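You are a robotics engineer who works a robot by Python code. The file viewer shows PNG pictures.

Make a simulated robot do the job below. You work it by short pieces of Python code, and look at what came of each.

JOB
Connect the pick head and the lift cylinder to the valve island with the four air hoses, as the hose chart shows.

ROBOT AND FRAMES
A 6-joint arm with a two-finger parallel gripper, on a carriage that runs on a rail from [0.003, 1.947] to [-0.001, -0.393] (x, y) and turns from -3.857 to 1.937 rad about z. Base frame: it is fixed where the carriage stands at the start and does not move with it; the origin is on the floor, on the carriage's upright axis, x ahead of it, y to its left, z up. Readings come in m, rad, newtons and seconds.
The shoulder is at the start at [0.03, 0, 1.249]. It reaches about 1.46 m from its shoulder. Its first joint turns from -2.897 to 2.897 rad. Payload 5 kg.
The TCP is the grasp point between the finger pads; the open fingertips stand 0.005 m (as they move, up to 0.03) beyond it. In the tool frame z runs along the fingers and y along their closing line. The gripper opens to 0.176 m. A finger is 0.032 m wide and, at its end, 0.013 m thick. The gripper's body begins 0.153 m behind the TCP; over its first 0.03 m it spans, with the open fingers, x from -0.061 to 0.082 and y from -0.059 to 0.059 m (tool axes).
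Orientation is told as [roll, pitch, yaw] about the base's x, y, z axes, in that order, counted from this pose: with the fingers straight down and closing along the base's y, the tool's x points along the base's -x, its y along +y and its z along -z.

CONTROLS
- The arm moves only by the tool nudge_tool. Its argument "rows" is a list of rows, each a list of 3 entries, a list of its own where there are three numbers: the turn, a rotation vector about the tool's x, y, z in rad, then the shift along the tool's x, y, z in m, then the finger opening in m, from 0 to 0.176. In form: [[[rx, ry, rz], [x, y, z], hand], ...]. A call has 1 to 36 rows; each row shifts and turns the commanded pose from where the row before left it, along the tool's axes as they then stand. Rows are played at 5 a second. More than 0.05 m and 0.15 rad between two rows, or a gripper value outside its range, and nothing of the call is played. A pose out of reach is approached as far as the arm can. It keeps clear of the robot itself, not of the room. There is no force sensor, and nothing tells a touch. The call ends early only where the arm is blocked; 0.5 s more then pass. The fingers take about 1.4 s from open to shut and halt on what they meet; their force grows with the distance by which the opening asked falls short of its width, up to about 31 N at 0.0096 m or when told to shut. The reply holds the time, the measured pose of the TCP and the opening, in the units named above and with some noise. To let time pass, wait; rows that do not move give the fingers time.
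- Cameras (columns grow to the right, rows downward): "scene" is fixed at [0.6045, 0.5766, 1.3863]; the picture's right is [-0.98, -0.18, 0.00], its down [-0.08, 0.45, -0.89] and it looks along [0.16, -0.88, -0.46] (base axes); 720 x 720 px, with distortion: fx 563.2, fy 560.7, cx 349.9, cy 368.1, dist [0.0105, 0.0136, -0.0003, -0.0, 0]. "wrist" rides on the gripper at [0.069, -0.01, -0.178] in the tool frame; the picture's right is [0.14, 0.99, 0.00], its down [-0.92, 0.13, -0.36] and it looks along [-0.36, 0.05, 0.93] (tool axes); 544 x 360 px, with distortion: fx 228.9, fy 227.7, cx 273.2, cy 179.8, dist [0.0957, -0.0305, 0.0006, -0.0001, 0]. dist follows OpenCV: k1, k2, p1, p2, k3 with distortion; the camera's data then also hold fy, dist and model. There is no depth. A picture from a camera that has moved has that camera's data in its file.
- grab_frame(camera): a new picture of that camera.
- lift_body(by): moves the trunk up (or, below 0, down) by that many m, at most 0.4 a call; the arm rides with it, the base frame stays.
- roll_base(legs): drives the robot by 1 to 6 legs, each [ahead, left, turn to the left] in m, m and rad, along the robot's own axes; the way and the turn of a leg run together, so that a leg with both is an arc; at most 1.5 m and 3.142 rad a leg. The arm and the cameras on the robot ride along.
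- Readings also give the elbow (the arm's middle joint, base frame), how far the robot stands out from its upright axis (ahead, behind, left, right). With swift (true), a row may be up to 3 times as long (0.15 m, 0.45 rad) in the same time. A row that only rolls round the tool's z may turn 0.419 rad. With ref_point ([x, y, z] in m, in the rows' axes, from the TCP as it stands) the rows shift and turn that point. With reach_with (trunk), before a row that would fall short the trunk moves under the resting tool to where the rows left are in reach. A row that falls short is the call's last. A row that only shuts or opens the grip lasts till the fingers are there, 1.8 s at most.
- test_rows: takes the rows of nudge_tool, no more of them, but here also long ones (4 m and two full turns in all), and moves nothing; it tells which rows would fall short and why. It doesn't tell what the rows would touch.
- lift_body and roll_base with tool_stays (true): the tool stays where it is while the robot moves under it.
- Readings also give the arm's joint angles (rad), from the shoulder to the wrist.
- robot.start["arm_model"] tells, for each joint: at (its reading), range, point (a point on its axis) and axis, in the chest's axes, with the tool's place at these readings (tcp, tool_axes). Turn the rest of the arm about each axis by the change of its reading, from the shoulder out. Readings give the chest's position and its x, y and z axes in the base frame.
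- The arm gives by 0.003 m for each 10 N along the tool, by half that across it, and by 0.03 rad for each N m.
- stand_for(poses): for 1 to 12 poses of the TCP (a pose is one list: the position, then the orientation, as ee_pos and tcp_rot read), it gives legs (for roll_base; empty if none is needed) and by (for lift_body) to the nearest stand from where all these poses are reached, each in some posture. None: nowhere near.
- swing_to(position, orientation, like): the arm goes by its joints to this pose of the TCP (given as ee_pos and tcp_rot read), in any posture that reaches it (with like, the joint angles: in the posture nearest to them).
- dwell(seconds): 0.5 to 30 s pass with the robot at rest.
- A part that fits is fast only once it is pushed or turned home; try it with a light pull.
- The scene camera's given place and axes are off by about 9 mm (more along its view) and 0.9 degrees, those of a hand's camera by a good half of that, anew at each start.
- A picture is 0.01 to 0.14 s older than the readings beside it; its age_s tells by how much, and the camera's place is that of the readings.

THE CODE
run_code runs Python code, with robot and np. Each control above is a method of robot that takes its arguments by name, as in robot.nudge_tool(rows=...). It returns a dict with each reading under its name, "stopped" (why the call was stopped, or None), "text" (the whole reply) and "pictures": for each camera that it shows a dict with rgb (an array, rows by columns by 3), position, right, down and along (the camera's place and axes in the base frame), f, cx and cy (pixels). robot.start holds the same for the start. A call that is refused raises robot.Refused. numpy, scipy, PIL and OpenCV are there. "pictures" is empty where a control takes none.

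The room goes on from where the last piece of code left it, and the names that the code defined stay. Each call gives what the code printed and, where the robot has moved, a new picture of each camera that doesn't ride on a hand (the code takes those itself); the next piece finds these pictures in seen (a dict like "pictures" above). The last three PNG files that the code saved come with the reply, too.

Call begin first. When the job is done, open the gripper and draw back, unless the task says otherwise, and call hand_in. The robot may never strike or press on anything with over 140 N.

Request:
begin()

```text
The code runs in /workdir/runs/start0.
t: 0.0
ee_pos: [0.2449, -0.6185, 1.1371]
tcp_rot: [0.001, 0.0, 0.002]
finger_gap: 0.1761
joint angles: [1.237, 0.459, 0.0, 2.014, 0.0, 0.668, -1.237]
elbow: [0.1385, -0.3092, 1.8113]
trunk travel left (down, up): [-0.216, 0.134]
robot x, y, heading: [0.0024, -0.0035, -0.002]
stands out: [0.306, 0.247, 2.177, 0.739]
chest position: [0.0006, -0.0001, 1.2505]
chest axes: [[1.0, 0.0, 0.0], [0.0, 1.0, 0.0], [0.0, 0.0, 1.0]]
at 0 s; pictures: scene
```

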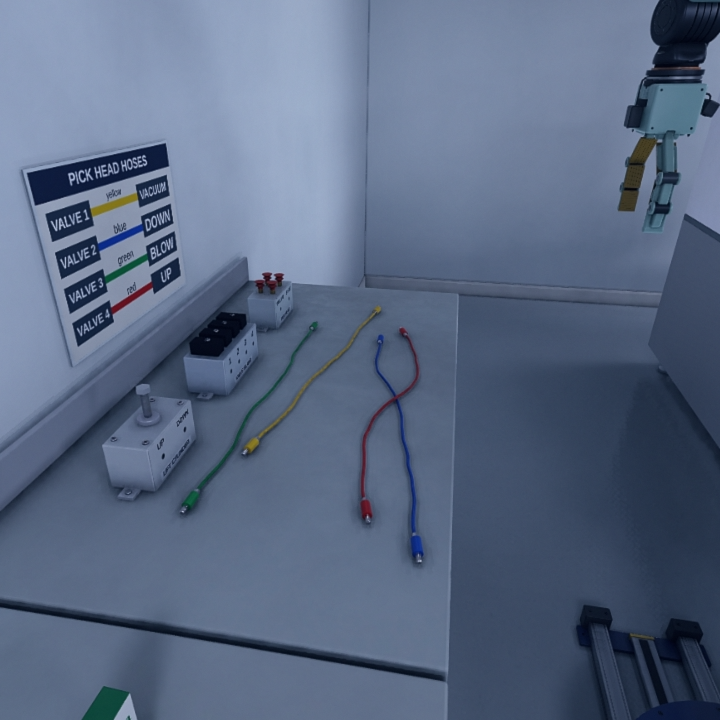

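```python
import cv2, json
from PIL import Image
for k,v in robot.start.items():
    if k!='pictures': print(k, v)
for k,p in robot.start['pictures'].items():
    print(k,{a:b for a,b in p.items() if a!='rgb'})
r=robot.grab_frame(camera='wrist')
print(r.keys())
p=r['pictures']['wrist']
print({a:b for a,b in p.items() if a!='rgb'})
Image.fromarray(p['rgb']).save('w.png')
s=robot.start['pictures']['scene']['rgb']
Image.fromarray(s[120:600,0:480]).resize((1440,1440),Image.LANCZOS).save('s.png')
```

```text
stopped None
text t: 0.0
ee_pos: [0.2449, -0.6185, 1.1371]
tcp_rot: [0.001, 0.0, 0.002]
finger_gap: 0.1761
joint angles: [1.237, 0.459, 0.0, 2.014, 0.0, 0.668, -1.237]
elbow: [0.1385, -0.3092, 1.8113]
trunk travel left (down, up): [-0.216, 0.134]
robot x, y, heading: [0.0024, -0.0035, -0.002]
stands out: [0.306, 0.247, 2.177, 0.739]
chest position: [0.0006, -0.0001, 1.2505]
chest axes: [[1.0, 0.0, 0.0], [0.0, 1.0, 0.0], [0.0, 0.0, 1.0]]
t 0.0
ee_pos [0.2449, -0.6185, 1.1371]
tcp_rot [0.001, 0.0, 0.002]
finger_gap 0.1761
joint angles [1.237, 0.459, 0.0, 2.014, 0.0, 0.668, -1.237]
elbow [0.1385, -0.3092, 1.8113]
trunk travel left (down, up) [-0.216, 0.134]
robot x, y, heading [0.0024, -0.0035, -0.002]
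stands out [0.306, 0.247, 2.177, 0.739]
chest position [0.0006, -0.0001, 1.2505]
chest axes [[1.0, 0.0, 0.0], [0.0, 1.0, 0.0], [0.0, 0.0, 1.0]]
arm_model {'at': [1.23674, 0.45885, 0.0, 2.01481, -0.00017, 0.66776, -1.23674], 'range': [[-2.86234, 2.86234], [-1.46608, 2.05949], [0.0, 0.0], [0.03491, 2.56563], [-2.86234, 2.86234], [-2.00713, 2.00713], [-3.00197, 3.00197]], 'point': [[0.03, 0.0, -0.178], [0.03, 0.0, 0.0], [0.0583, -0.0816, 0.1747], [0.1376, -0.31, 0.5625], [0.1797, -0.4314, 0.4721], [0.2447, -0.6186, 0.221], [0.2447, -0.6186, 0.151]], 'axis': [[0.0, 0.0, -1.0], [0.9447, 0.3279, 0.0], [0.0, 0.0, 0.0], [0.9447, 0.3279, 0.0], [0.2031, -0.5851, -0.7852], [0.9447, 0.328, -0.0001], [0.0, -0.0001, -1.0]], 'slides': [False, False, False, False, False, False, False], 'tcp': [0.2447, -0.6186, -0.112], 'tool_axes': [[-1.0, -0.0001, 0.0], [-0.0001, 1.0, -0.0001], [0.0, -0.0001, -1.0]]}
scene {'position': array([0.6045, 0.5766, 1.3863]), 'right': array([-0.9841, -0.1774,  0.    ]), 'down': array([-0.0811,  0.4501, -0.8893]), 'along': array([ 0.1578, -0.8752, -0.4573]), 'f': 563.2, 'cx': 349.9, 'cy': 368.1, 'fy': 560.7, 'dist': array([ 0.0105,  0.0136, -0.0003, -0.    ,  0.    ]), 'model': 'radial', 'age_s': 0.091}
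wrist {'position': array([ 0.1767, -0.6277,  1.3149]), 'right': array([-1.381e-01,  9.904e-01, -3.000e-04]), 'down': array([0.9231, 0.1288, 0.3624]), 'along': array([ 0.359 ,  0.0498, -0.932 ]), 'f': 228.9, 'cx': 273.2, 'cy': 179.8, 'fy': 227.7, 'dist': array([ 0.0957, -0.0305,  0.0006, -0.0001,  0.    ]), 'model': 'radial', 'age_s': 0.086}
dict_keys(['stopped', 'text', 'taken', 'pictures'])
{'position': array([ 0.1767, -0.6277,  1.3149]), 'right': array([-1.381e-01,  9.904e-01, -3.000e-04]), 'down': array([0.9231, 0.1288, 0.3624]), 'along': array([ 0.359 ,  0.0498, -0.932 ]), 'f': 228.9, 'cx': 273.2, 'cy': 179.8, 'fy': 227.7, 'dist': array([ 0.0957, -0.0305,  0.0006, -0.0001,  0.    ]), 'model': 'radial', 'age_s': 0.086}
at 0 s; pictures: w.png, s.png
```

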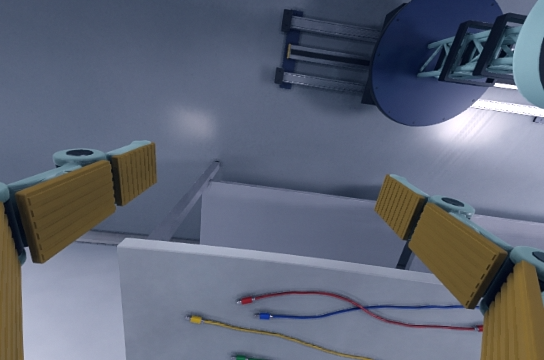

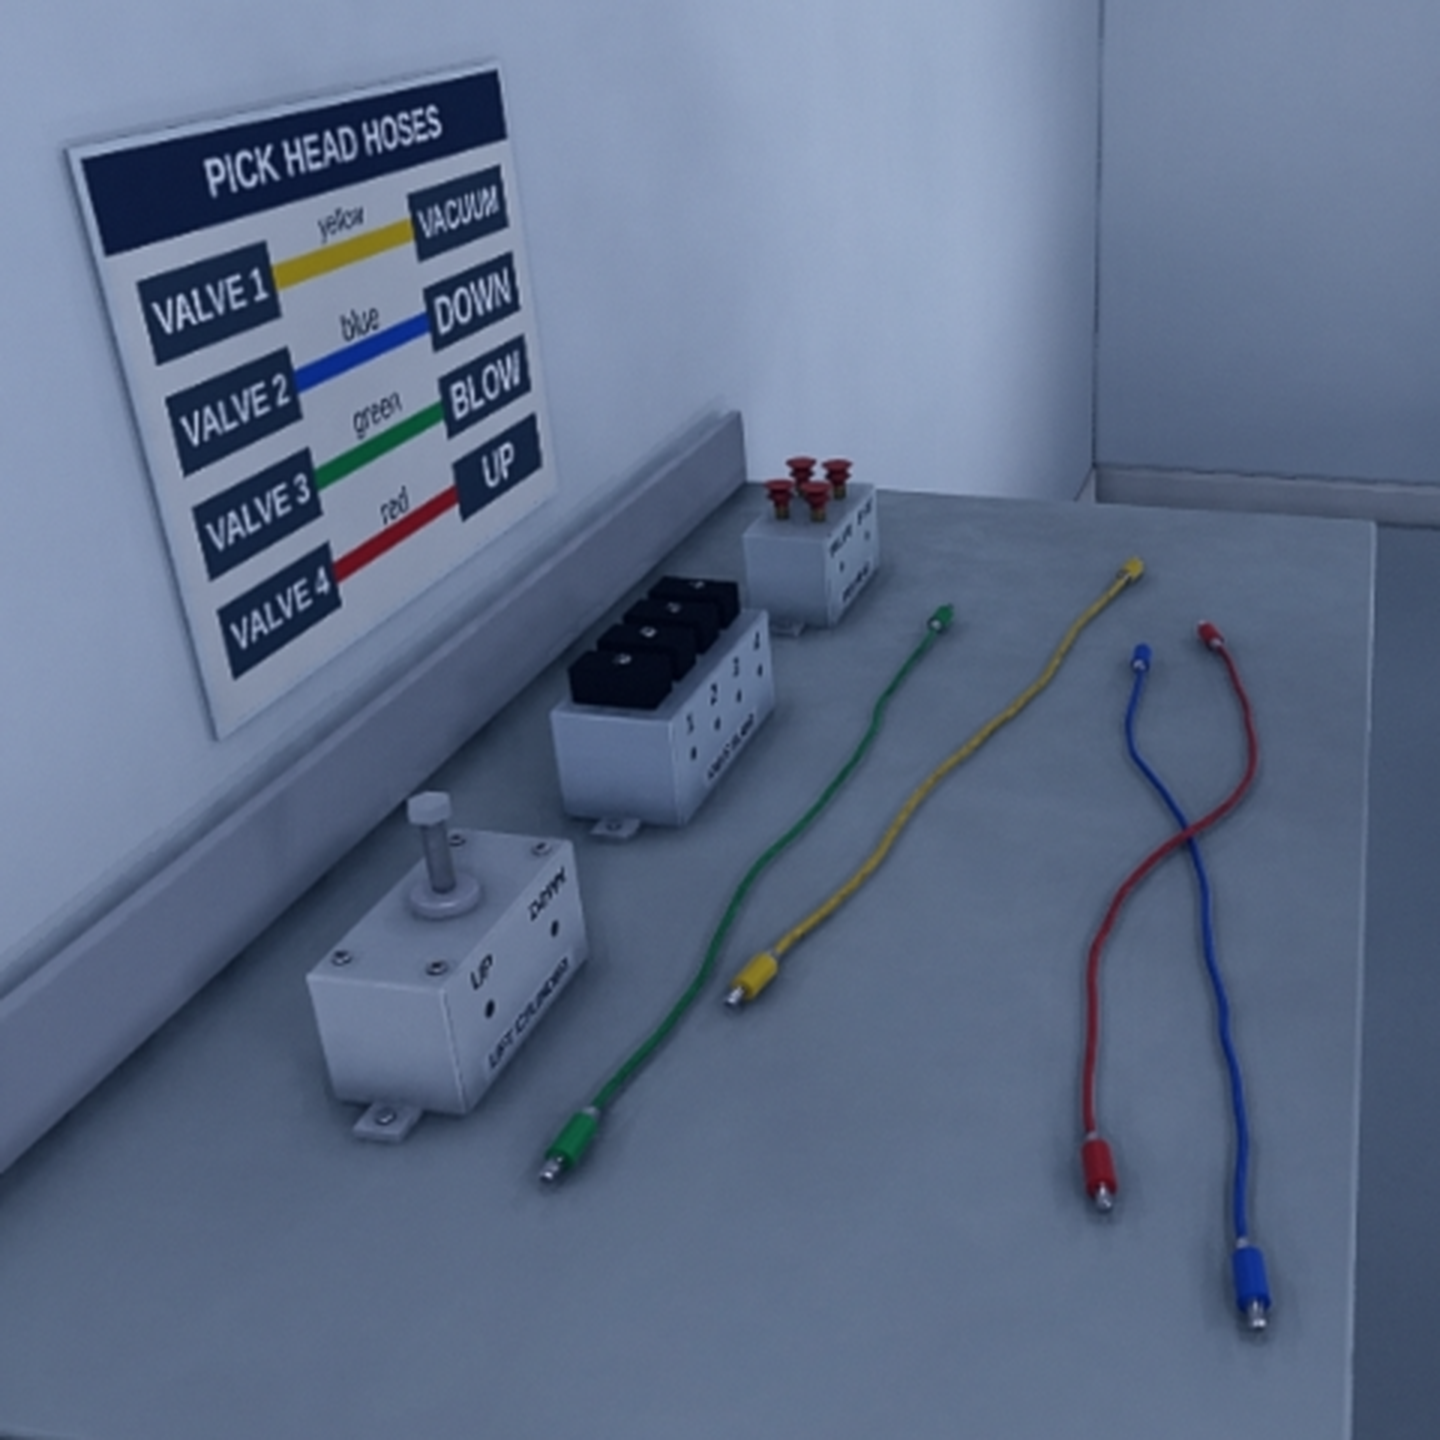

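```python
from scipy.spatial.transform import Rotation as Rot
import time
np.set_printoptions(precision=4,suppress=True,linewidth=160)
R0=np.diag([-1.,1,-1])
def rpy2R(r): return Rot.from_euler('xyz',r).as_matrix()@R0
def R2rpy(R): return Rot.from_matrix(R@R0.T).as_euler('xyz')
def Kof(p): return np.array([[p['f'],0,p['cx']],[0,p['fy'],p['cy']],[0,0,1.]])
def camR(p):
    M=np.stack([p['right'],p['down'],p['along']],1)
    u,_,vt=np.linalg.svd(M); return u@vt
def ray(p,uv):
    n=cv2.undistortPoints(np.array([[uv]],float),Kof(p),np.array(p['dist'],float))[0,0]
    d=camR(p)@np.array([n[0],n[1],1]); return np.array(p['position'],float),d/np.linalg.norm(d)
def proj(p,X):
    X=np.atleast_2d(np.array(X,float)); Xc=(X-p['position'])@camR(p)
    uv,_=cv2.projectPoints(Xc,np.zeros(3),np.zeros(3),Kof(p),np.array(p['dist'],float)); return uv[:,0]
def tri(obs):
    A=np.zeros((3,3));b=np.zeros(3)
    rs=[ray(p,uv) for p,uv in obs]
    for o,d in rs:
        M=np.eye(3)-np.outer(d,d);A+=M;b+=M@o
    X=np.linalg.solve(A,b)
    return X,[np.linalg.norm(np.cross(X-o,d)) for o,d in rs]
def onz(p,uv,z):
    o,d=ray(p,uv); return o+d*(z-o[2])/d[2]
def onx(p,uv,x):
    o,d=ray(p,uv); return o+d*(x-o[0])/d[0]
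S0=robot.start['pictures']['scene']; W0=p
for a,b in [((377,311),(194,320)),((403,332),(246,300)),((380,340),(264,316)),((458,294),(118,246))]:
    print(tri([(S0,a),(W0,b)]))
```

```text
(array([ 0.7754, -0.7557,  0.862 ]), [np.float64(0.0015562077260632924), np.float64(0.001556207726063079)])
(array([ 0.6954, -0.6273,  0.862 ]), [np.float64(0.001460706451469664), np.float64(0.0014607064514697403)])
(array([ 0.7426, -0.5739,  0.8623]), [np.float64(0.0006954178285252569), np.float64(0.0006954178285249942)])
(array([ 0.5717, -0.9401,  0.8528]), [np.float64(0.0016034551981098202), np.float64(0.0016034551981099895)])
at 0 s; pictures: none, as the robot has not moved
```

```python
for n,uv,z in [('green near',(190,501),.862),('yellow near',(252,445),.862),('red near',(366,510),.862),('blue near',(417,547),.862),('green far',(314,326),.862),
 ('cyl corner',(156,490),.853),('cyl corner2',(196,441),.853),('cyl back',(112,486),.853),('valve c',(228,394),.853),('valve c2',(258,356),.853),('head c',(278,329),.853),('head c2',(293,309),.853),('table near',(447,672),.853),('back',(0,512),.853)]:
    print(n,onz(S0,uv,z))
for n,uv in [('UP',(163.3,456.3)),('DOWN',(185,429.7)),('1',(231.3,371.3)),('2',(239,361.3)),('3',(246.3,352)),('4',(253,343.3)),('BLOW',(281,309)),('VAC',(289,299))]:
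    print(n,onx(S0,uv,.95))
```

```text
green near [0.9323 0.0126 0.862 ]
yellow near [ 0.892  -0.1318  0.862 ]
red near [ 0.6884 -0.0124  0.862 ]
blue near [0.615  0.0437 0.862 ]
green far [ 0.9087 -0.6285  0.862 ]
cyl corner [ 0.9968 -0.011   0.853 ]
cyl corner2 [ 0.9917 -0.1386  0.853 ]
cyl back [ 1.0645 -0.0083  0.853 ]
valve c [ 0.9971 -0.2966  0.853 ]
valve c2 [ 0.9941 -0.4653  0.853 ]
head c [ 0.9944 -0.6158  0.853 ]
head c2 [ 0.9942 -0.7503  0.853 ]
table near [0.5733 0.1995 0.853 ]
back [1.1847 0.069  0.853 ]
UP [0.95   0.0291 0.948 ]
DOWN [ 0.95   -0.0357  0.9473]
1 [ 0.95   -0.2152  0.948 ]
2 [ 0.95   -0.2524  0.9486]
3 [ 0.95   -0.29    0.9489]
4 [ 0.95   -0.3269  0.9495]
BLOW [ 0.95   -0.5091  0.9481]
VAC [ 0.95   -0.5721  0.948 ]
at 0 s; pictures: none, as the robot has not moved
```

```python
L=[robot.dwell(seconds=0.5) for i in range(8)]
for r in L: print(r['ee_pos'],r['tcp_rot'],r['finger_gap'],r['joint angles'],r['chest position'])
print(L[0].keys())
print(robot.stand_for(poses=[[0.97,-0.72,0.91,0,0,0],[0.97,-0.04,0.91,0,0,0],[0.93,0.02,0.88,0,0,1.57],[0.6,0.05,0.88,0,0,1.57],[0.78,-0.76,0.88,0,0,-1.57],[0.97,-0.72,1.05,0,0,0]]))
r=robot.grab_frame(camera='wrist'); print(r['text'],r['taken'])
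```

```text
[0.2449, -0.6185, 1.1372] [0.001, 0.0, 0.002] 0.1761 [1.237, 0.459, 0.0, 2.014, 0.0, 0.668, -1.237] [0.0006, -0.0001, 1.2505]
[0.2449, -0.6185, 1.1371] [0.001, 0.0, 0.002] 0.1761 [1.237, 0.459, 0.0, 2.014, 0.0, 0.668, -1.237] [0.0006, -0.0001, 1.2505]
[0.2449, -0.6185, 1.1371] [0.001, 0.0, 0.002] 0.1761 [1.237, 0.459, 0.0, 2.014, 0.0, 0.668, -1.237] [0.0006, -0.0001, 1.2505]
[0.2449, -0.6185, 1.1371] [0.001, 0.0, 0.002] 0.1761 [1.237, 0.459, 0.0, 2.014, 0.0, 0.668, -1.237] [0.0006, -0.0001, 1.2505]
[0.2449, -0.6185, 1.1371] [0.001, 0.0, 0.002] 0.1761 [1.237, 0.459, 0.0, 2.014, 0.0, 0.668, -1.237] [0.0006, -0.0001, 1.2505]
[0.2449, -0.6185, 1.1371] [0.001, 0.0, 0.002] 0.1761 [1.237, 0.459, 0.0, 2.014, 0.0, 0.668, -1.237] [0.0006, -0.0001, 1.2505]
[0.2449, -0.6185, 1.1371] [0.001, 0.0, 0.002] 0.1761 [1.237, 0.459, 0.0, 2.014, 0.0, 0.668, -1.237] [0.0006, -0.0001, 1.2505]
[0.2449, -0.6185, 1.1371] [0.001, 0.0, 0.002] 0.1761 [1.237, 0.459, 0.0, 2.014, 0.0, 0.668, -1.237] [0.0006, -0.0001, 1.2505]
dict_keys(['stopped', 'text', 't', 'ee_pos', 'tcp_rot', 'finger_gap', 'joint angles', 'elbow', 'trunk travel left (down, up)', 'robot x, y, heading', 'stands out', 'chest position', 'chest axes', 'pictures'])
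{'stopped': None, 'text': 'legs: [[-0.0004, -0.3014, 0.0]]\nby: 0.0', 'legs': [[-0.0004, -0.3014, 0.0]], 'by': 0.0, 'pictures': {}}
taken
at 4 s; pictures: scene
```

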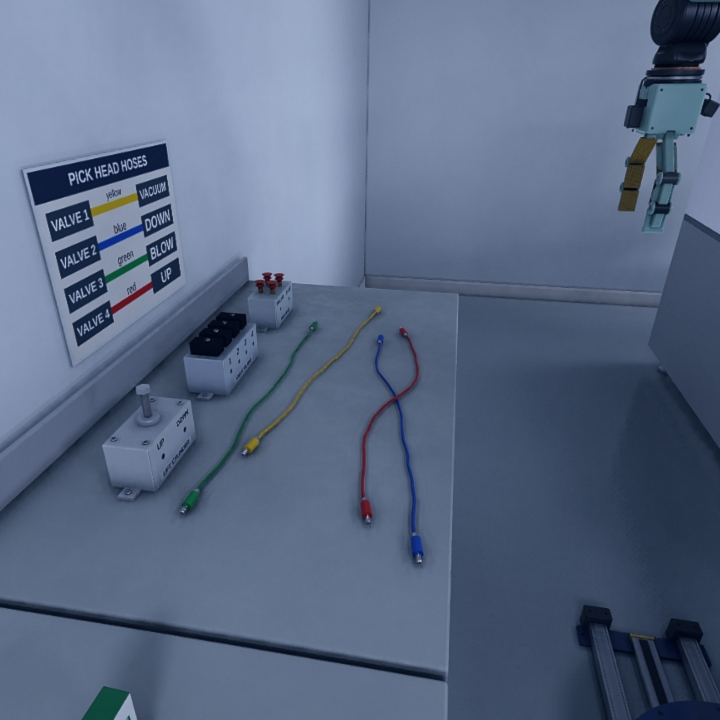

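```python
class St: pass
st=St(); st.r=L[-1]; st.grip=0.176
def pose():
    return np.array(st.r['ee_pos']),rpy2R(st.r['tcp_rot'])
def mkrows(p0,Ra,p1,Rb,g,step=0.04,astep=0.12,minrows=1):
    dR=Rot.from_matrix(Ra.T@Rb).as_rotvec()
    n=int(max(minrows,np.ceil(np.linalg.norm(p1-p0)/step),np.ceil(np.linalg.norm(dR)/astep)))
    rows=[];R=Ra.copy()
    for i in range(n):
        sh=R.T@(p1-p0)/n
        rows.append([[float(a) for a in dR/n],[float(a) for a in sh],float(g)])
        R=R@Rot.from_rotvec(dR/n).as_matrix()
    return rows
def play(rows):
    for i in range(0,len(rows),36):
        st.r=robot.nudge_tool(rows=rows[i:i+36])
        if st.r['stopped']: print('STOPPED',st.r['stopped'],st.r['text']); return False
    return True
def show(tag=''):
    r=st.r; print(tag,'t',r['t'],r['ee_pos'],r['tcp_rot'],'gap',r['finger_gap'],'q',r['joint angles'])
def go(p,rpy=None,g=None,step=0.04,astep=0.12,q=False):
    p0,Ra=pose()
    Rb=Ra if rpy is None else (rpy if np.ndim(rpy)==2 else rpy2R(rpy))
    if g is not None: st.grip=g
    ok=play(mkrows(p0,Ra,np.array(p,float),Rb,st.grip,step,astep))
    if not q: show()
    return ok
go([0.6,-0.4,1.15],[0,0,0])
print(st.r['text'])
st.r=robot.roll_base(legs=[[0,-0.33,0]],tool_stays=True); print(st.r['text'])
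```

```text
t 6.7 [0.5999, -0.4021, 1.1506] [-0.006, 0.011, -0.002] gap 0.1761 q [0.607, 0.494, 0.0, 1.906, -0.017, 0.747, -0.593]
t: 6.7
ee_pos: [0.5999, -0.4021, 1.1506]
tcp_rot: [-0.006, 0.011, -0.002]
finger_gap: 0.1761
joint angles: [0.607, 0.494, 0.0, 1.906, -0.017, 0.747, -0.593]
elbow: [0.3147, -0.1967, 1.7977]
joints allow a turn about the tool's z of: [3.491, -2.269]
trunk travel left (down, up): [-0.216, 0.134]
robot x, y, heading: [0.0024, -0.0035, -0.002]
stands out: [0.676, 0.247, 2.177, 0.623]
chest position: [0.0001, -0.0002, 1.2505]
chest axes: [[1.0, -0.0001, 0.0004], [0.0001, 1.0, 0.0001], [-0.0004, -0.0001, 1.0]]
t: 13.7
ee_pos: [0.6001, -0.3972, 1.1511]
tcp_rot: [-0.001, -0.001, 0.0]
finger_gap: 0.1761
joint angles: [0.124, 0.354, 0.0, 2.175, 0.0, 0.613, -0.124]
elbow: [0.295, -0.3579, 1.8419]
trunk travel left (down, up): [-0.216, 0.134]
robot x, y, heading: [-0.0021, -0.3258, 0.003]
stands out: [0.662, 0.247, 2.504, 0.297]
chest position: [0.0, -0.3272, 1.2494]
chest axes: [[1.0, 0.0001, 0.0], [-0.0001, 1.0, -0.0001], [0.0, 0.0001, 1.0]]
at 14 s; pictures: scene
```

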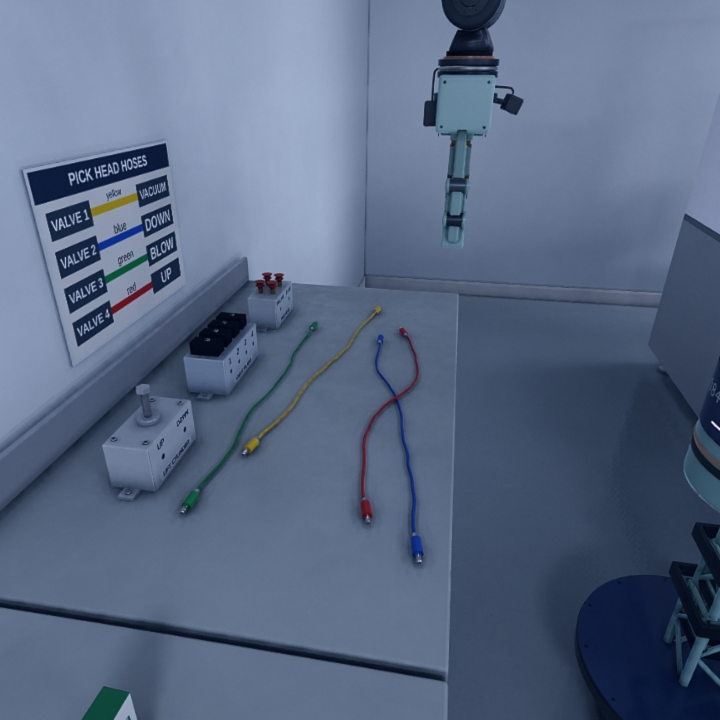

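```python
import pickle
SN={}
def snap(name=None,settle=0.5,n=1,cam='wrist'):
    if settle: st.r=robot.dwell(seconds=settle)
    ims=[robot.grab_frame(camera=cam)['pictures'][cam] for i in range(n)]
    p=dict(ims[-1])
    if n>1: p['rgb']=np.mean([i['rgb'].astype(float) for i in ims],0).round().astype(np.uint8)
    p['tp'],p['tR']=pose(); p['q']=st.r['joint angles']; p['gap']=st.r['finger_gap']
    if name: SN[name]=p
    return p
def save(p,fn,box=None,s=2):
    im=p['rgb'] if isinstance(p,dict) else p
    if box: im=im[box[1]:box[3],box[0]:box[2]]
    Image.fromarray(im).resize((int(im.shape[1]*s),int(im.shape[0]*s)),Image.BICUBIC).save(fn)
go([0.8,-0.38,1.05],[0,0,0]); p=snap('a0'); show(); save(p,'a.png',s=2.5)
go([0.9,-0.38,0.97],[0,-0.6,0]); p=snap('a1'); show(); save(p,'b.png',s=2.5)
```

```text
t 15.4 [0.7981, -0.381, 1.05] [0.0, 0.013, -0.001] gap 0.1761 q [0.07, 0.691, 0.0, 1.778, -0.002, 0.686, -0.068]
 t 15.9 [0.8001, -0.3807, 1.0482] [-0.001, -0.001, -0.001] gap 0.1761 q [0.07, 0.686, 0.0, 1.791, 0.0, 0.665, -0.07]
 t 17.3 [0.8682, -0.3793, 0.9936] [0.001, -0.406, -0.001] gap 0.1761 q [0.075, 0.726, 0.0, 1.969, 0.62, 0.051, -0.686]
 t 17.8 [0.8684, -0.3792, 0.9937] [0.001, -0.408, -0.001] gap 0.1761 q [0.075, 0.726, 0.0, 1.967, 0.623, 0.051, -0.689]
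at 18 s; pictures: scene, a.png, b.png
```

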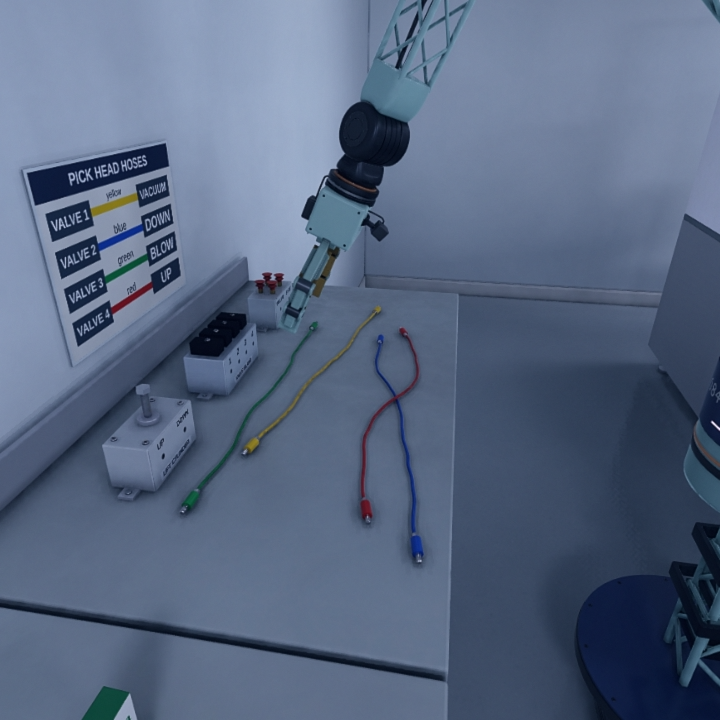

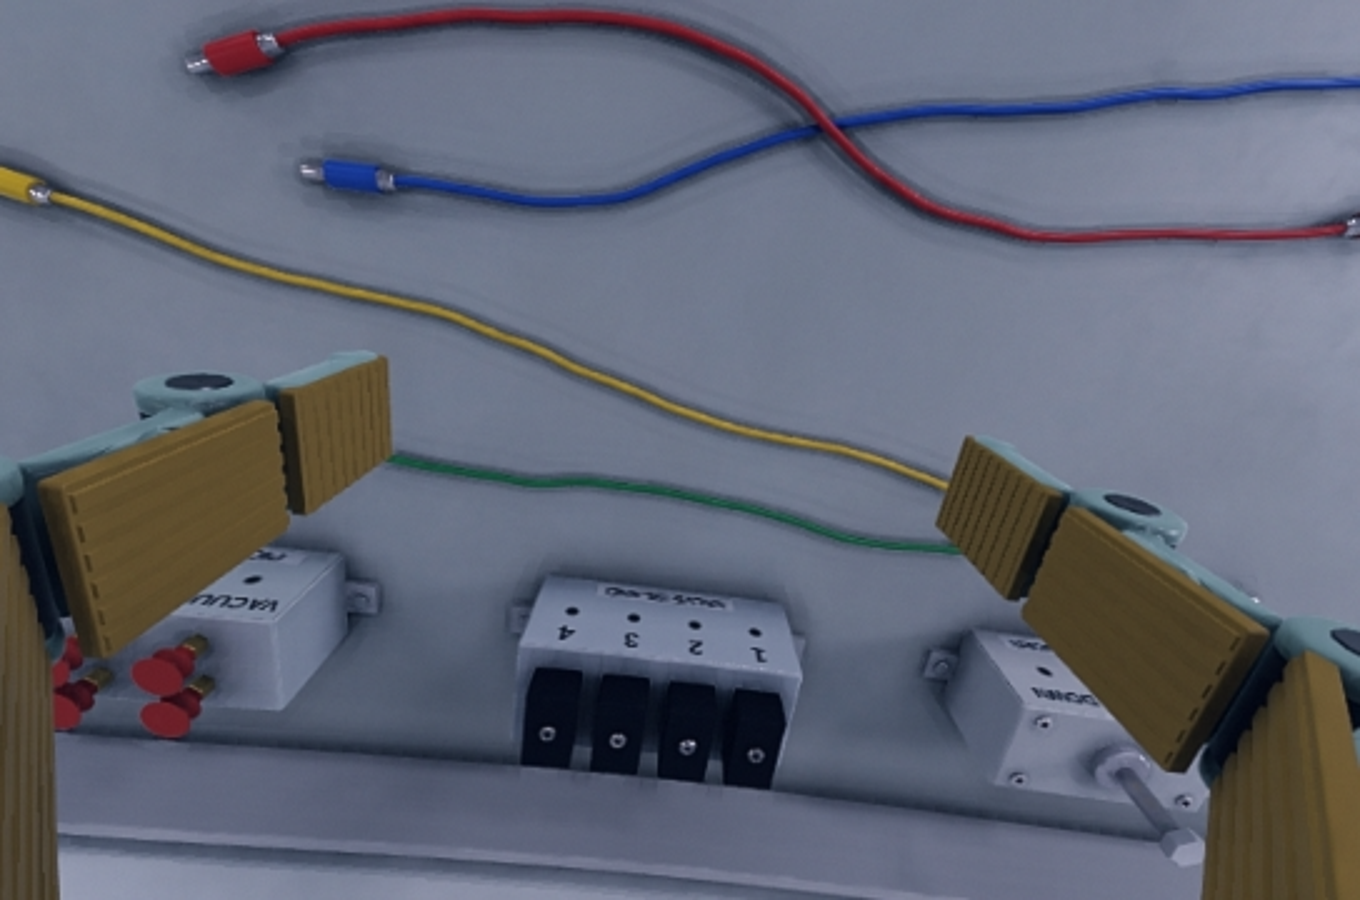

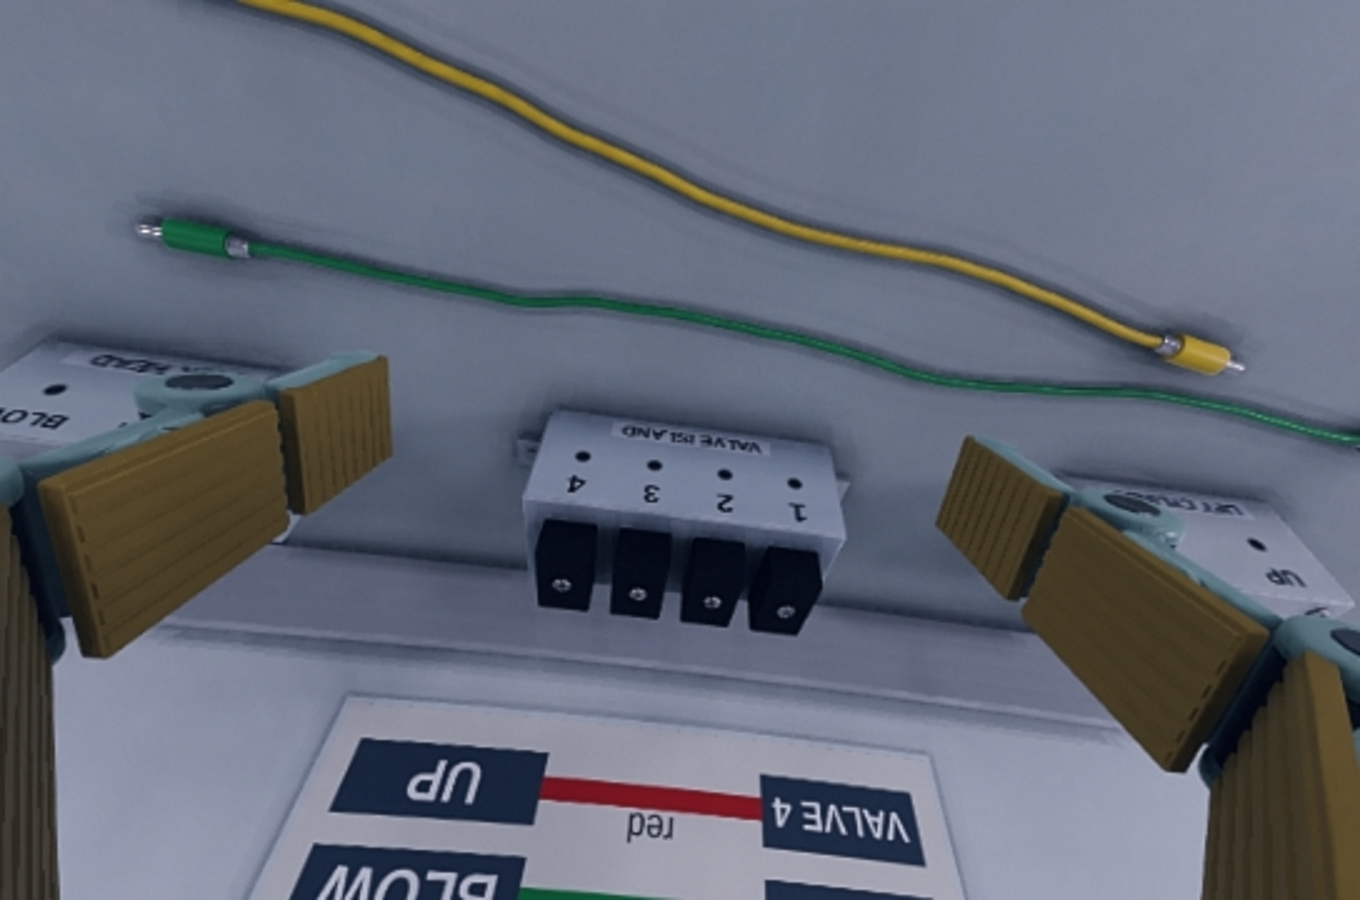

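```python
print(st.r['text'])
go([0.8,-0.3,1.02],[0,0,0]); st.r=robot.dwell(seconds=1); show()
for i in range(4):
    play([[[0,0,0],[0,0,0],0.176]]); show('zero')
for d in ([0.001,0,0],[0.001,0,0],[0,0.001,0],[0,0.001,0],[0,0,0.001],[0,0,0.001],[0,0,-0.002]):
    play([[[0,0,0],d,0.176]]); show(str(d)); st.r=robot.dwell(seconds=0.5); show('   ')
st.grip=0.014
play([[[0,0,0],[0,0,0],0.014]]); 
p=snap('g14'); show(); save(p,'a.png',s=2.5)
s=snap('sg14',cam='scene',n=3); save(s,'b.png',box=(250,120,450,360),s=5)
```

```text
t: 17.8
ee_pos: [0.8684, -0.3792, 0.9937]
tcp_rot: [0.001, -0.408, -0.001]
finger_gap: 0.1761
joint angles: [0.075, 0.726, 0.0, 1.967, 0.623, 0.051, -0.689]
elbow: [0.4945, -0.3576, 1.7045]
trunk travel left (down, up): [-0.216, 0.134]
robot x, y, heading: [-0.0021, -0.3258, 0.003]
stands out: [0.886, 0.247, 2.504, 0.297]
chest position: [-0.0011, -0.3274, 1.2491]
chest axes: [[1.0, 0.0, 0.0], [0.0, 1.0, 0.0], [0.0, 0.0, 1.0]]
 t 19.8 [0.8017, -0.3016, 1.0213] [-0.001, -0.004, -0.003] gap 0.1761 q [-0.033, 0.714, 0.0, 1.803, -0.002, 0.621, 0.038]
 t 20.8 [0.8014, -0.3014, 1.0214] [0.004, 0.001, -0.005] gap 0.1761 q [-0.031, 0.716, 0.0, 1.801, 0.005, 0.625, 0.03]
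zero t 21.0 [0.8014, -0.3014, 1.0214] [0.004, 0.001, -0.005] gap 0.1761 q [-0.031, 0.716, 0.0, 1.801, 0.005, 0.625, 0.03]
zero t 21.3 [0.8014, -0.3014, 1.0214] [0.004, 0.001, -0.005] gap 0.1761 q [-0.031, 0.716, 0.0, 1.801, 0.005, 0.625, 0.03]
zero t 21.6 [0.8014, -0.3014, 1.0214] [0.004, 0.001, -0.005] gap 0.1761 q [-0.031, 0.716, 0.0, 1.801, 0.005, 0.625, 0.03]
zero t 21.9 [0.8014, -0.3014, 1.0214] [0.004, 0.001, -0.005] gap 0.1761 q [-0.031, 0.716, 0.0, 1.801, 0.005, 0.625, 0.03]
[0.001, 0, 0] t 22.3 [0.7997, -0.3009, 1.0222] [0.004, -0.001, -0.005] gap 0.1761 q [-0.031, 0.714, 0.0, 1.803, 0.005, 0.623, 0.03]
    t 22.8 [0.7999, -0.3009, 1.0222] [0.004, 0.001, -0.005] gap 0.1761 q [-0.031, 0.714, 0.0, 1.803, 0.005, 0.623, 0.03]
[0.001, 0, 0] t 23.3 [0.7998, -0.3014, 1.0215] [0.004, 0.001, -0.005] gap 0.1761 q [-0.031, 0.716, 0.0, 1.806, 0.005, 0.62, 0.03]
    t 23.8 [0.7999, -0.3014, 1.0218] [0.004, 0.001, -0.005] gap 0.1761 q [-0.031, 0.714, 0.0, 1.806, 0.005, 0.62, 0.03]
[0, 0.001, 0] t 24.4 [0.7991, -0.3005, 1.0223] [0.004, -0.001, -0.005] gap 0.1761 q [-0.033, 0.714, 0.0, 1.806, 0.005, 0.621, 0.031]
    t 24.9 [0.7992, -0.3006, 1.0221] [0.004, 0.001, -0.005] gap 0.1761 q [-0.033, 0.714, 0.0, 1.806, 0.005, 0.621, 0.031]
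[0, 0.001, 0] t 25.4 [0.7992, -0.2984, 1.0229] [0.004, 0.001, -0.005] gap 0.1761 q [-0.035, 0.714, 0.0, 1.806, 0.005, 0.621, 0.033]
    t 25.9 [0.7993, -0.2985, 1.023] [0.004, 0.001, -0.005] gap 0.1761 q [-0.035, 0.714, 0.0, 1.806, 0.005, 0.621, 0.033]
[0, 0, 0.001] t 26.3 [0.7988, -0.2991, 1.021] [0.004, 0.001, -0.005] gap 0.1761 q [-0.035, 0.714, 0.0, 1.806, 0.005, 0.62, 0.033]
    t 26.8 [0.7988, -0.2992, 1.0213] [0.004, 0.001, -0.005] gap 0.1761 q [-0.035, 0.714, 0.0, 1.806, 0.005, 0.62, 0.033]
[0, 0, 0.001] t 27.2 [0.7998, -0.2982, 1.0203] [0.004, 0.001, -0.005] gap 0.1761 q [-0.035, 0.716, 0.0, 1.806, 0.005, 0.618, 0.033]
    t 27.7 [0.7997, -0.2982, 1.0205] [0.004, 0.001, -0.005] gap 0.1761 q [-0.035, 0.716, 0.0, 1.806, 0.005, 0.618, 0.033]
[0, 0, -0.002] t 28.2 [0.7993, -0.2991, 1.0219] [0.004, -0.001, -0.005] gap 0.1761 q [-0.035, 0.714, 0.0, 1.806, 0.005, 0.62, 0.033]
    t 28.7 [0.7993, -0.2991, 1.0217] [0.004, 0.001, -0.005] gap 0.1761 q [-0.035, 0.714, 0.0, 1.806, 0.005, 0.62, 0.033]
 t 30.7 [0.7994, -0.2991, 1.0216] [0.004, -0.001, -0.005] gap 0.0141 q [-0.035, 0.714, 0.0, 1.806, 0.005, 0.62, 0.033]
at 31 s; pictures: scene, a.png, b.png
```

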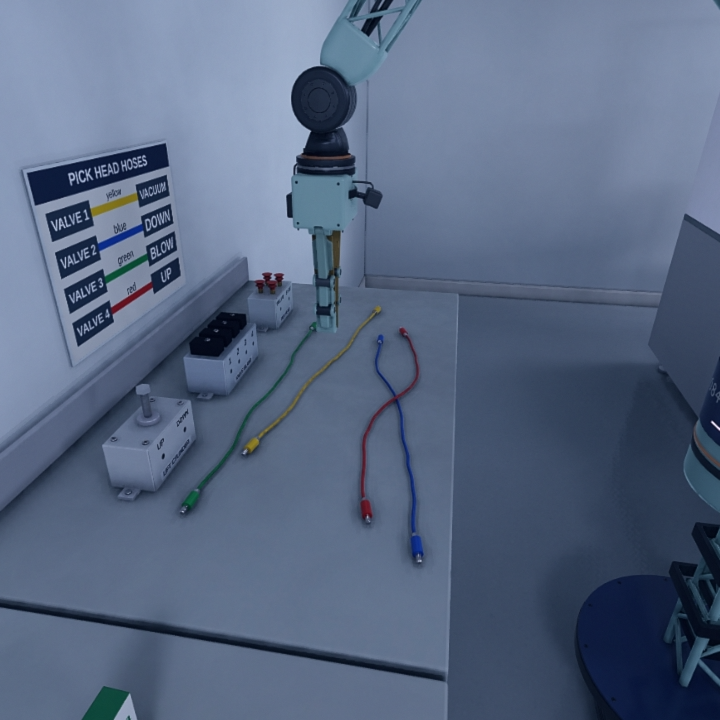

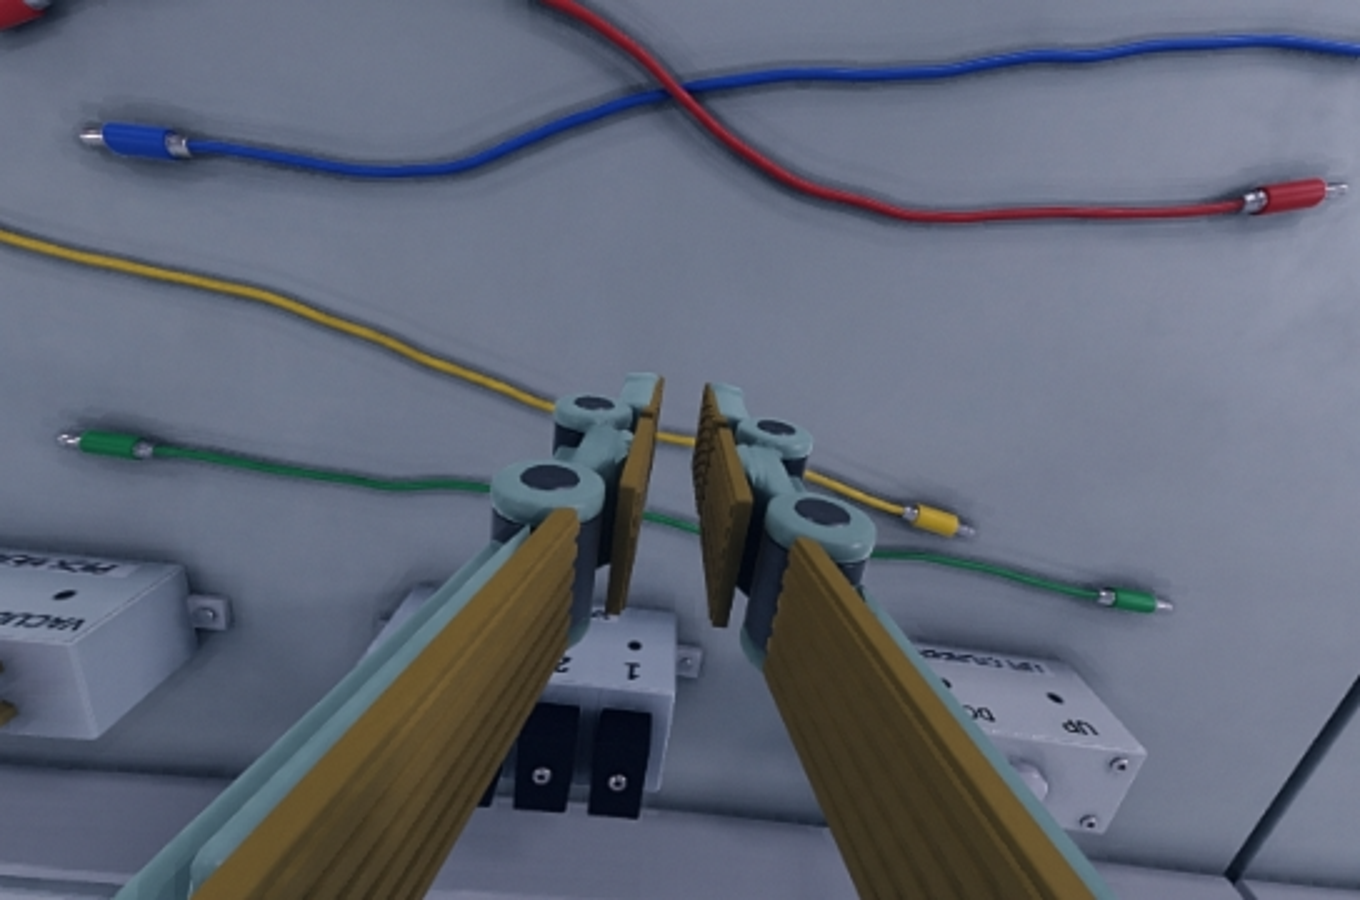

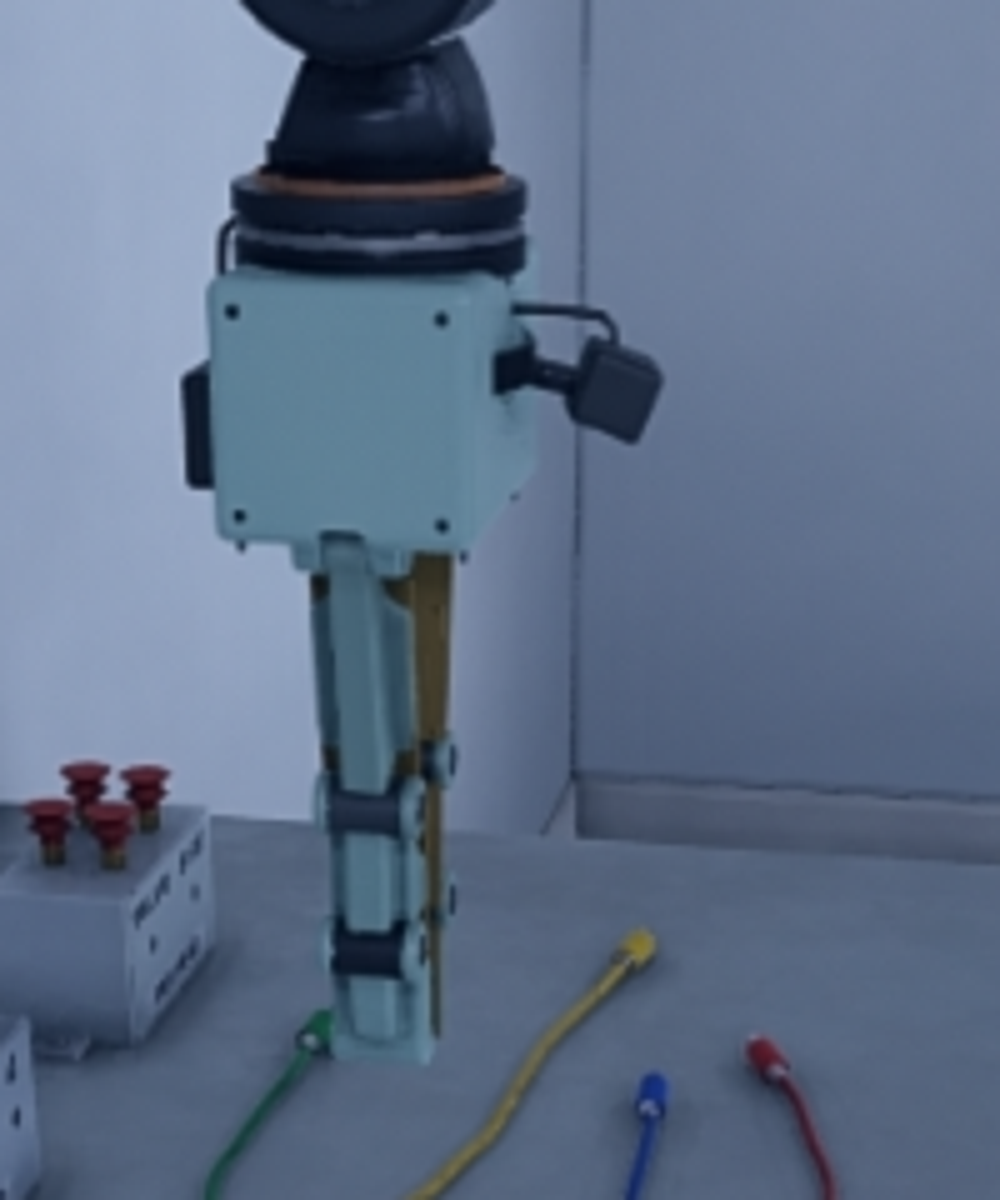

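```python
a0,a1,g14=SN['a0'],SN['a1'],SN['g14']
def P(x,y,s=2.5): return ((x+.5)/s-.5,(y+.5)/s-.5)
H={}
H['1']=tri([(a0,P(755,632)),(a1,P(794,483)),(g14,P(634,646)),(S0,(231.3,371.3))])
H['2']=tri([(a0,P(694,625)),(a1,P(724,474)),(S0,(239,361.3))])
H['3']=tri([(a0,P(633,618)),(a1,P(654,465)),(S0,(246.3,352))])
H['4']=tri([(a0,P(572,611)),(a1,P(582,456)),(S0,(253,343.3))])
H['UP']=tri([(g14,P(1054,697)),(a1,P(1256,544)),(S0,(163.3,456.3))])
H['DOWN']=tri([(g14,P(946,683)),(a0,P(1045,671)),(S0,(185,429.7))])
H['VAC']=tri([(g14,P(64,594)),(a0,P(253,579)),(S0,(281,309))])
H['BLOW']=tri([(a1,P(55,389)),(S0,(289,299))])
for k,v in H.items(): print(k,v[0],np.array(v[1]))
H={k:v[0] for k,v in H.items()}
# fingertips
s=SN['sg14']
def Ps(x,y): return (250+(x+.5)/5-.5,120+(y+.5)/5-.5)
print(tri([(s,Ps(430,1062)),(g14,P(742,387))])[0]-g14['tp'])
print(g14['tR'].T@(g14['position']-g14['tp']), g14['tR'].T@camR(g14))
print(a0['tR'].T@(a0['position']-a0['tp']), a0['tR'].T@camR(a0))
st.grip=0.176; play([[[0,0,0],[0,0,0],0.176]])
views=[([0.9,-0.38,1.0],[0,0,0]),([0.92,-0.38,1.0],[0,-0.2,0.6]),([0.92,-0.38,1.0],[0,-0.1,-0.6]),([0.85,-0.45,0.97],[0.25,0,0]),([0.85,-0.3,0.97],[-0.25,0,0]),([0.85,-0.38,0.96],[0,0.25,0]),([0.88,-0.38,0.93],[0,-0.2,0]),([0.8,-0.38,1.0],[0,0,1.2]),([0.8,-0.38,1.0],[0,0,0]),([0.8,-0.38,1.0],[0,0,-1.2])]
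ims=[]
for i,(pp,rr) in enumerate(views):
    go(pp,rr,q=True); p=snap('c%d'%i,settle=1,n=3); show(); ims.append(p['rgb'])
Image.fromarray(np.vstack([np.hstack(ims[i:i+2]) for i in range(0,10,2)])).save('a.png')
```

```text
1 [ 0.9858 -0.3042  0.8962] [0.0002 0.0034 0.0018 0.0039]
2 [ 0.9865 -0.3462  0.8962] [0.0007 0.0036 0.0039]
3 [ 0.9867 -0.3887  0.8961] [0.0008 0.0037 0.004 ]
4 [ 0.9871 -0.4314  0.8958] [0.0008 0.0036 0.0043]
UP [ 0.9846 -0.0308  0.8974] [0.0017 0.0032 0.0041]
DOWN [ 0.9855 -0.1021  0.8979] [0.002  0.0007 0.0026]
VAC [ 0.9882 -0.6391  0.8937] [0.003  0.0018 0.0037]
BLOW [ 0.9922 -0.7184  0.8895] [0.0032 0.0032]
[-0.0185  0.018  -0.0173]
[ 0.0694 -0.0094 -0.1762] [[ 0.1398 -0.9234 -0.3574]
 [ 0.9902  0.1309  0.0491]
 [ 0.0014 -0.3607  0.9327]]
[ 0.0692 -0.0089 -0.1778] [[ 0.1395 -0.9235 -0.3574]
 [ 0.9902  0.13    0.0505]
 [-0.0002 -0.361   0.9326]]
 t 35.3 [0.9001, -0.3799, 1.0009] [-0.003, 0.0, 0.008] gap 0.176 q [0.059, 0.846, 0.0, 1.541, -0.005, 0.754, -0.063]
 t 37.9 [0.9202, -0.3792, 0.9995] [0.001, -0.201, 0.597] gap 0.176 q [0.108, 0.82, 0.0, 1.63, 0.25, 0.553, -0.909]
 t 41.5 [0.9193, -0.3812, 0.9997] [0.001, -0.099, -0.599] gap 0.176 q [0.042, 0.84, 0.0, 1.566, -0.086, 0.653, 0.625]
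 t 44.2 [0.8504, -0.449, 0.9716] [0.25, -0.003, -0.003] gap 0.176 q [0.244, 0.86, 0.0, 1.623, 0.358, 0.75, -0.517]
 t 46.8 [0.8497, -0.2999, 0.9685] [-0.253, 0.001, 0.001] gap 0.176 q [-0.133, 0.846, 0.0, 1.672, -0.398, 0.696, 0.449]
 t 48.9 [0.8501, -0.3792, 0.9588] [0.002, 0.251, 0.001] gap 0.176 q [0.059, 0.941, 0.0, 1.452, -0.016, 1.0, -0.049]
 t 51.4 [0.879, -0.3807, 0.9308] [-0.006, -0.201, 0.002] gap 0.176 q [0.068, 0.846, 0.0, 1.784, 0.033, 0.311, -0.098]
 t 55.1 [0.7987, -0.3801, 0.9995] [0.002, -0.001, 1.196] gap 0.176 q [0.07, 0.742, 0.0, 1.803, 0.003, 0.599, -1.271]
 t 58.5 [0.8018, -0.3802, 1.0014] [0.003, -0.001, 0.001] gap 0.176 q [0.072, 0.742, 0.0, 1.803, 0.005, 0.595, -0.079]
 t 62.0 [0.8007, -0.3801, 1.0016] [0.001, 0.001, -1.203] gap 0.176 q [0.07, 0.742, 0.0, 1.805, 0.0, 0.595, 1.134]
at 62 s; pictures: scene, a.png
```

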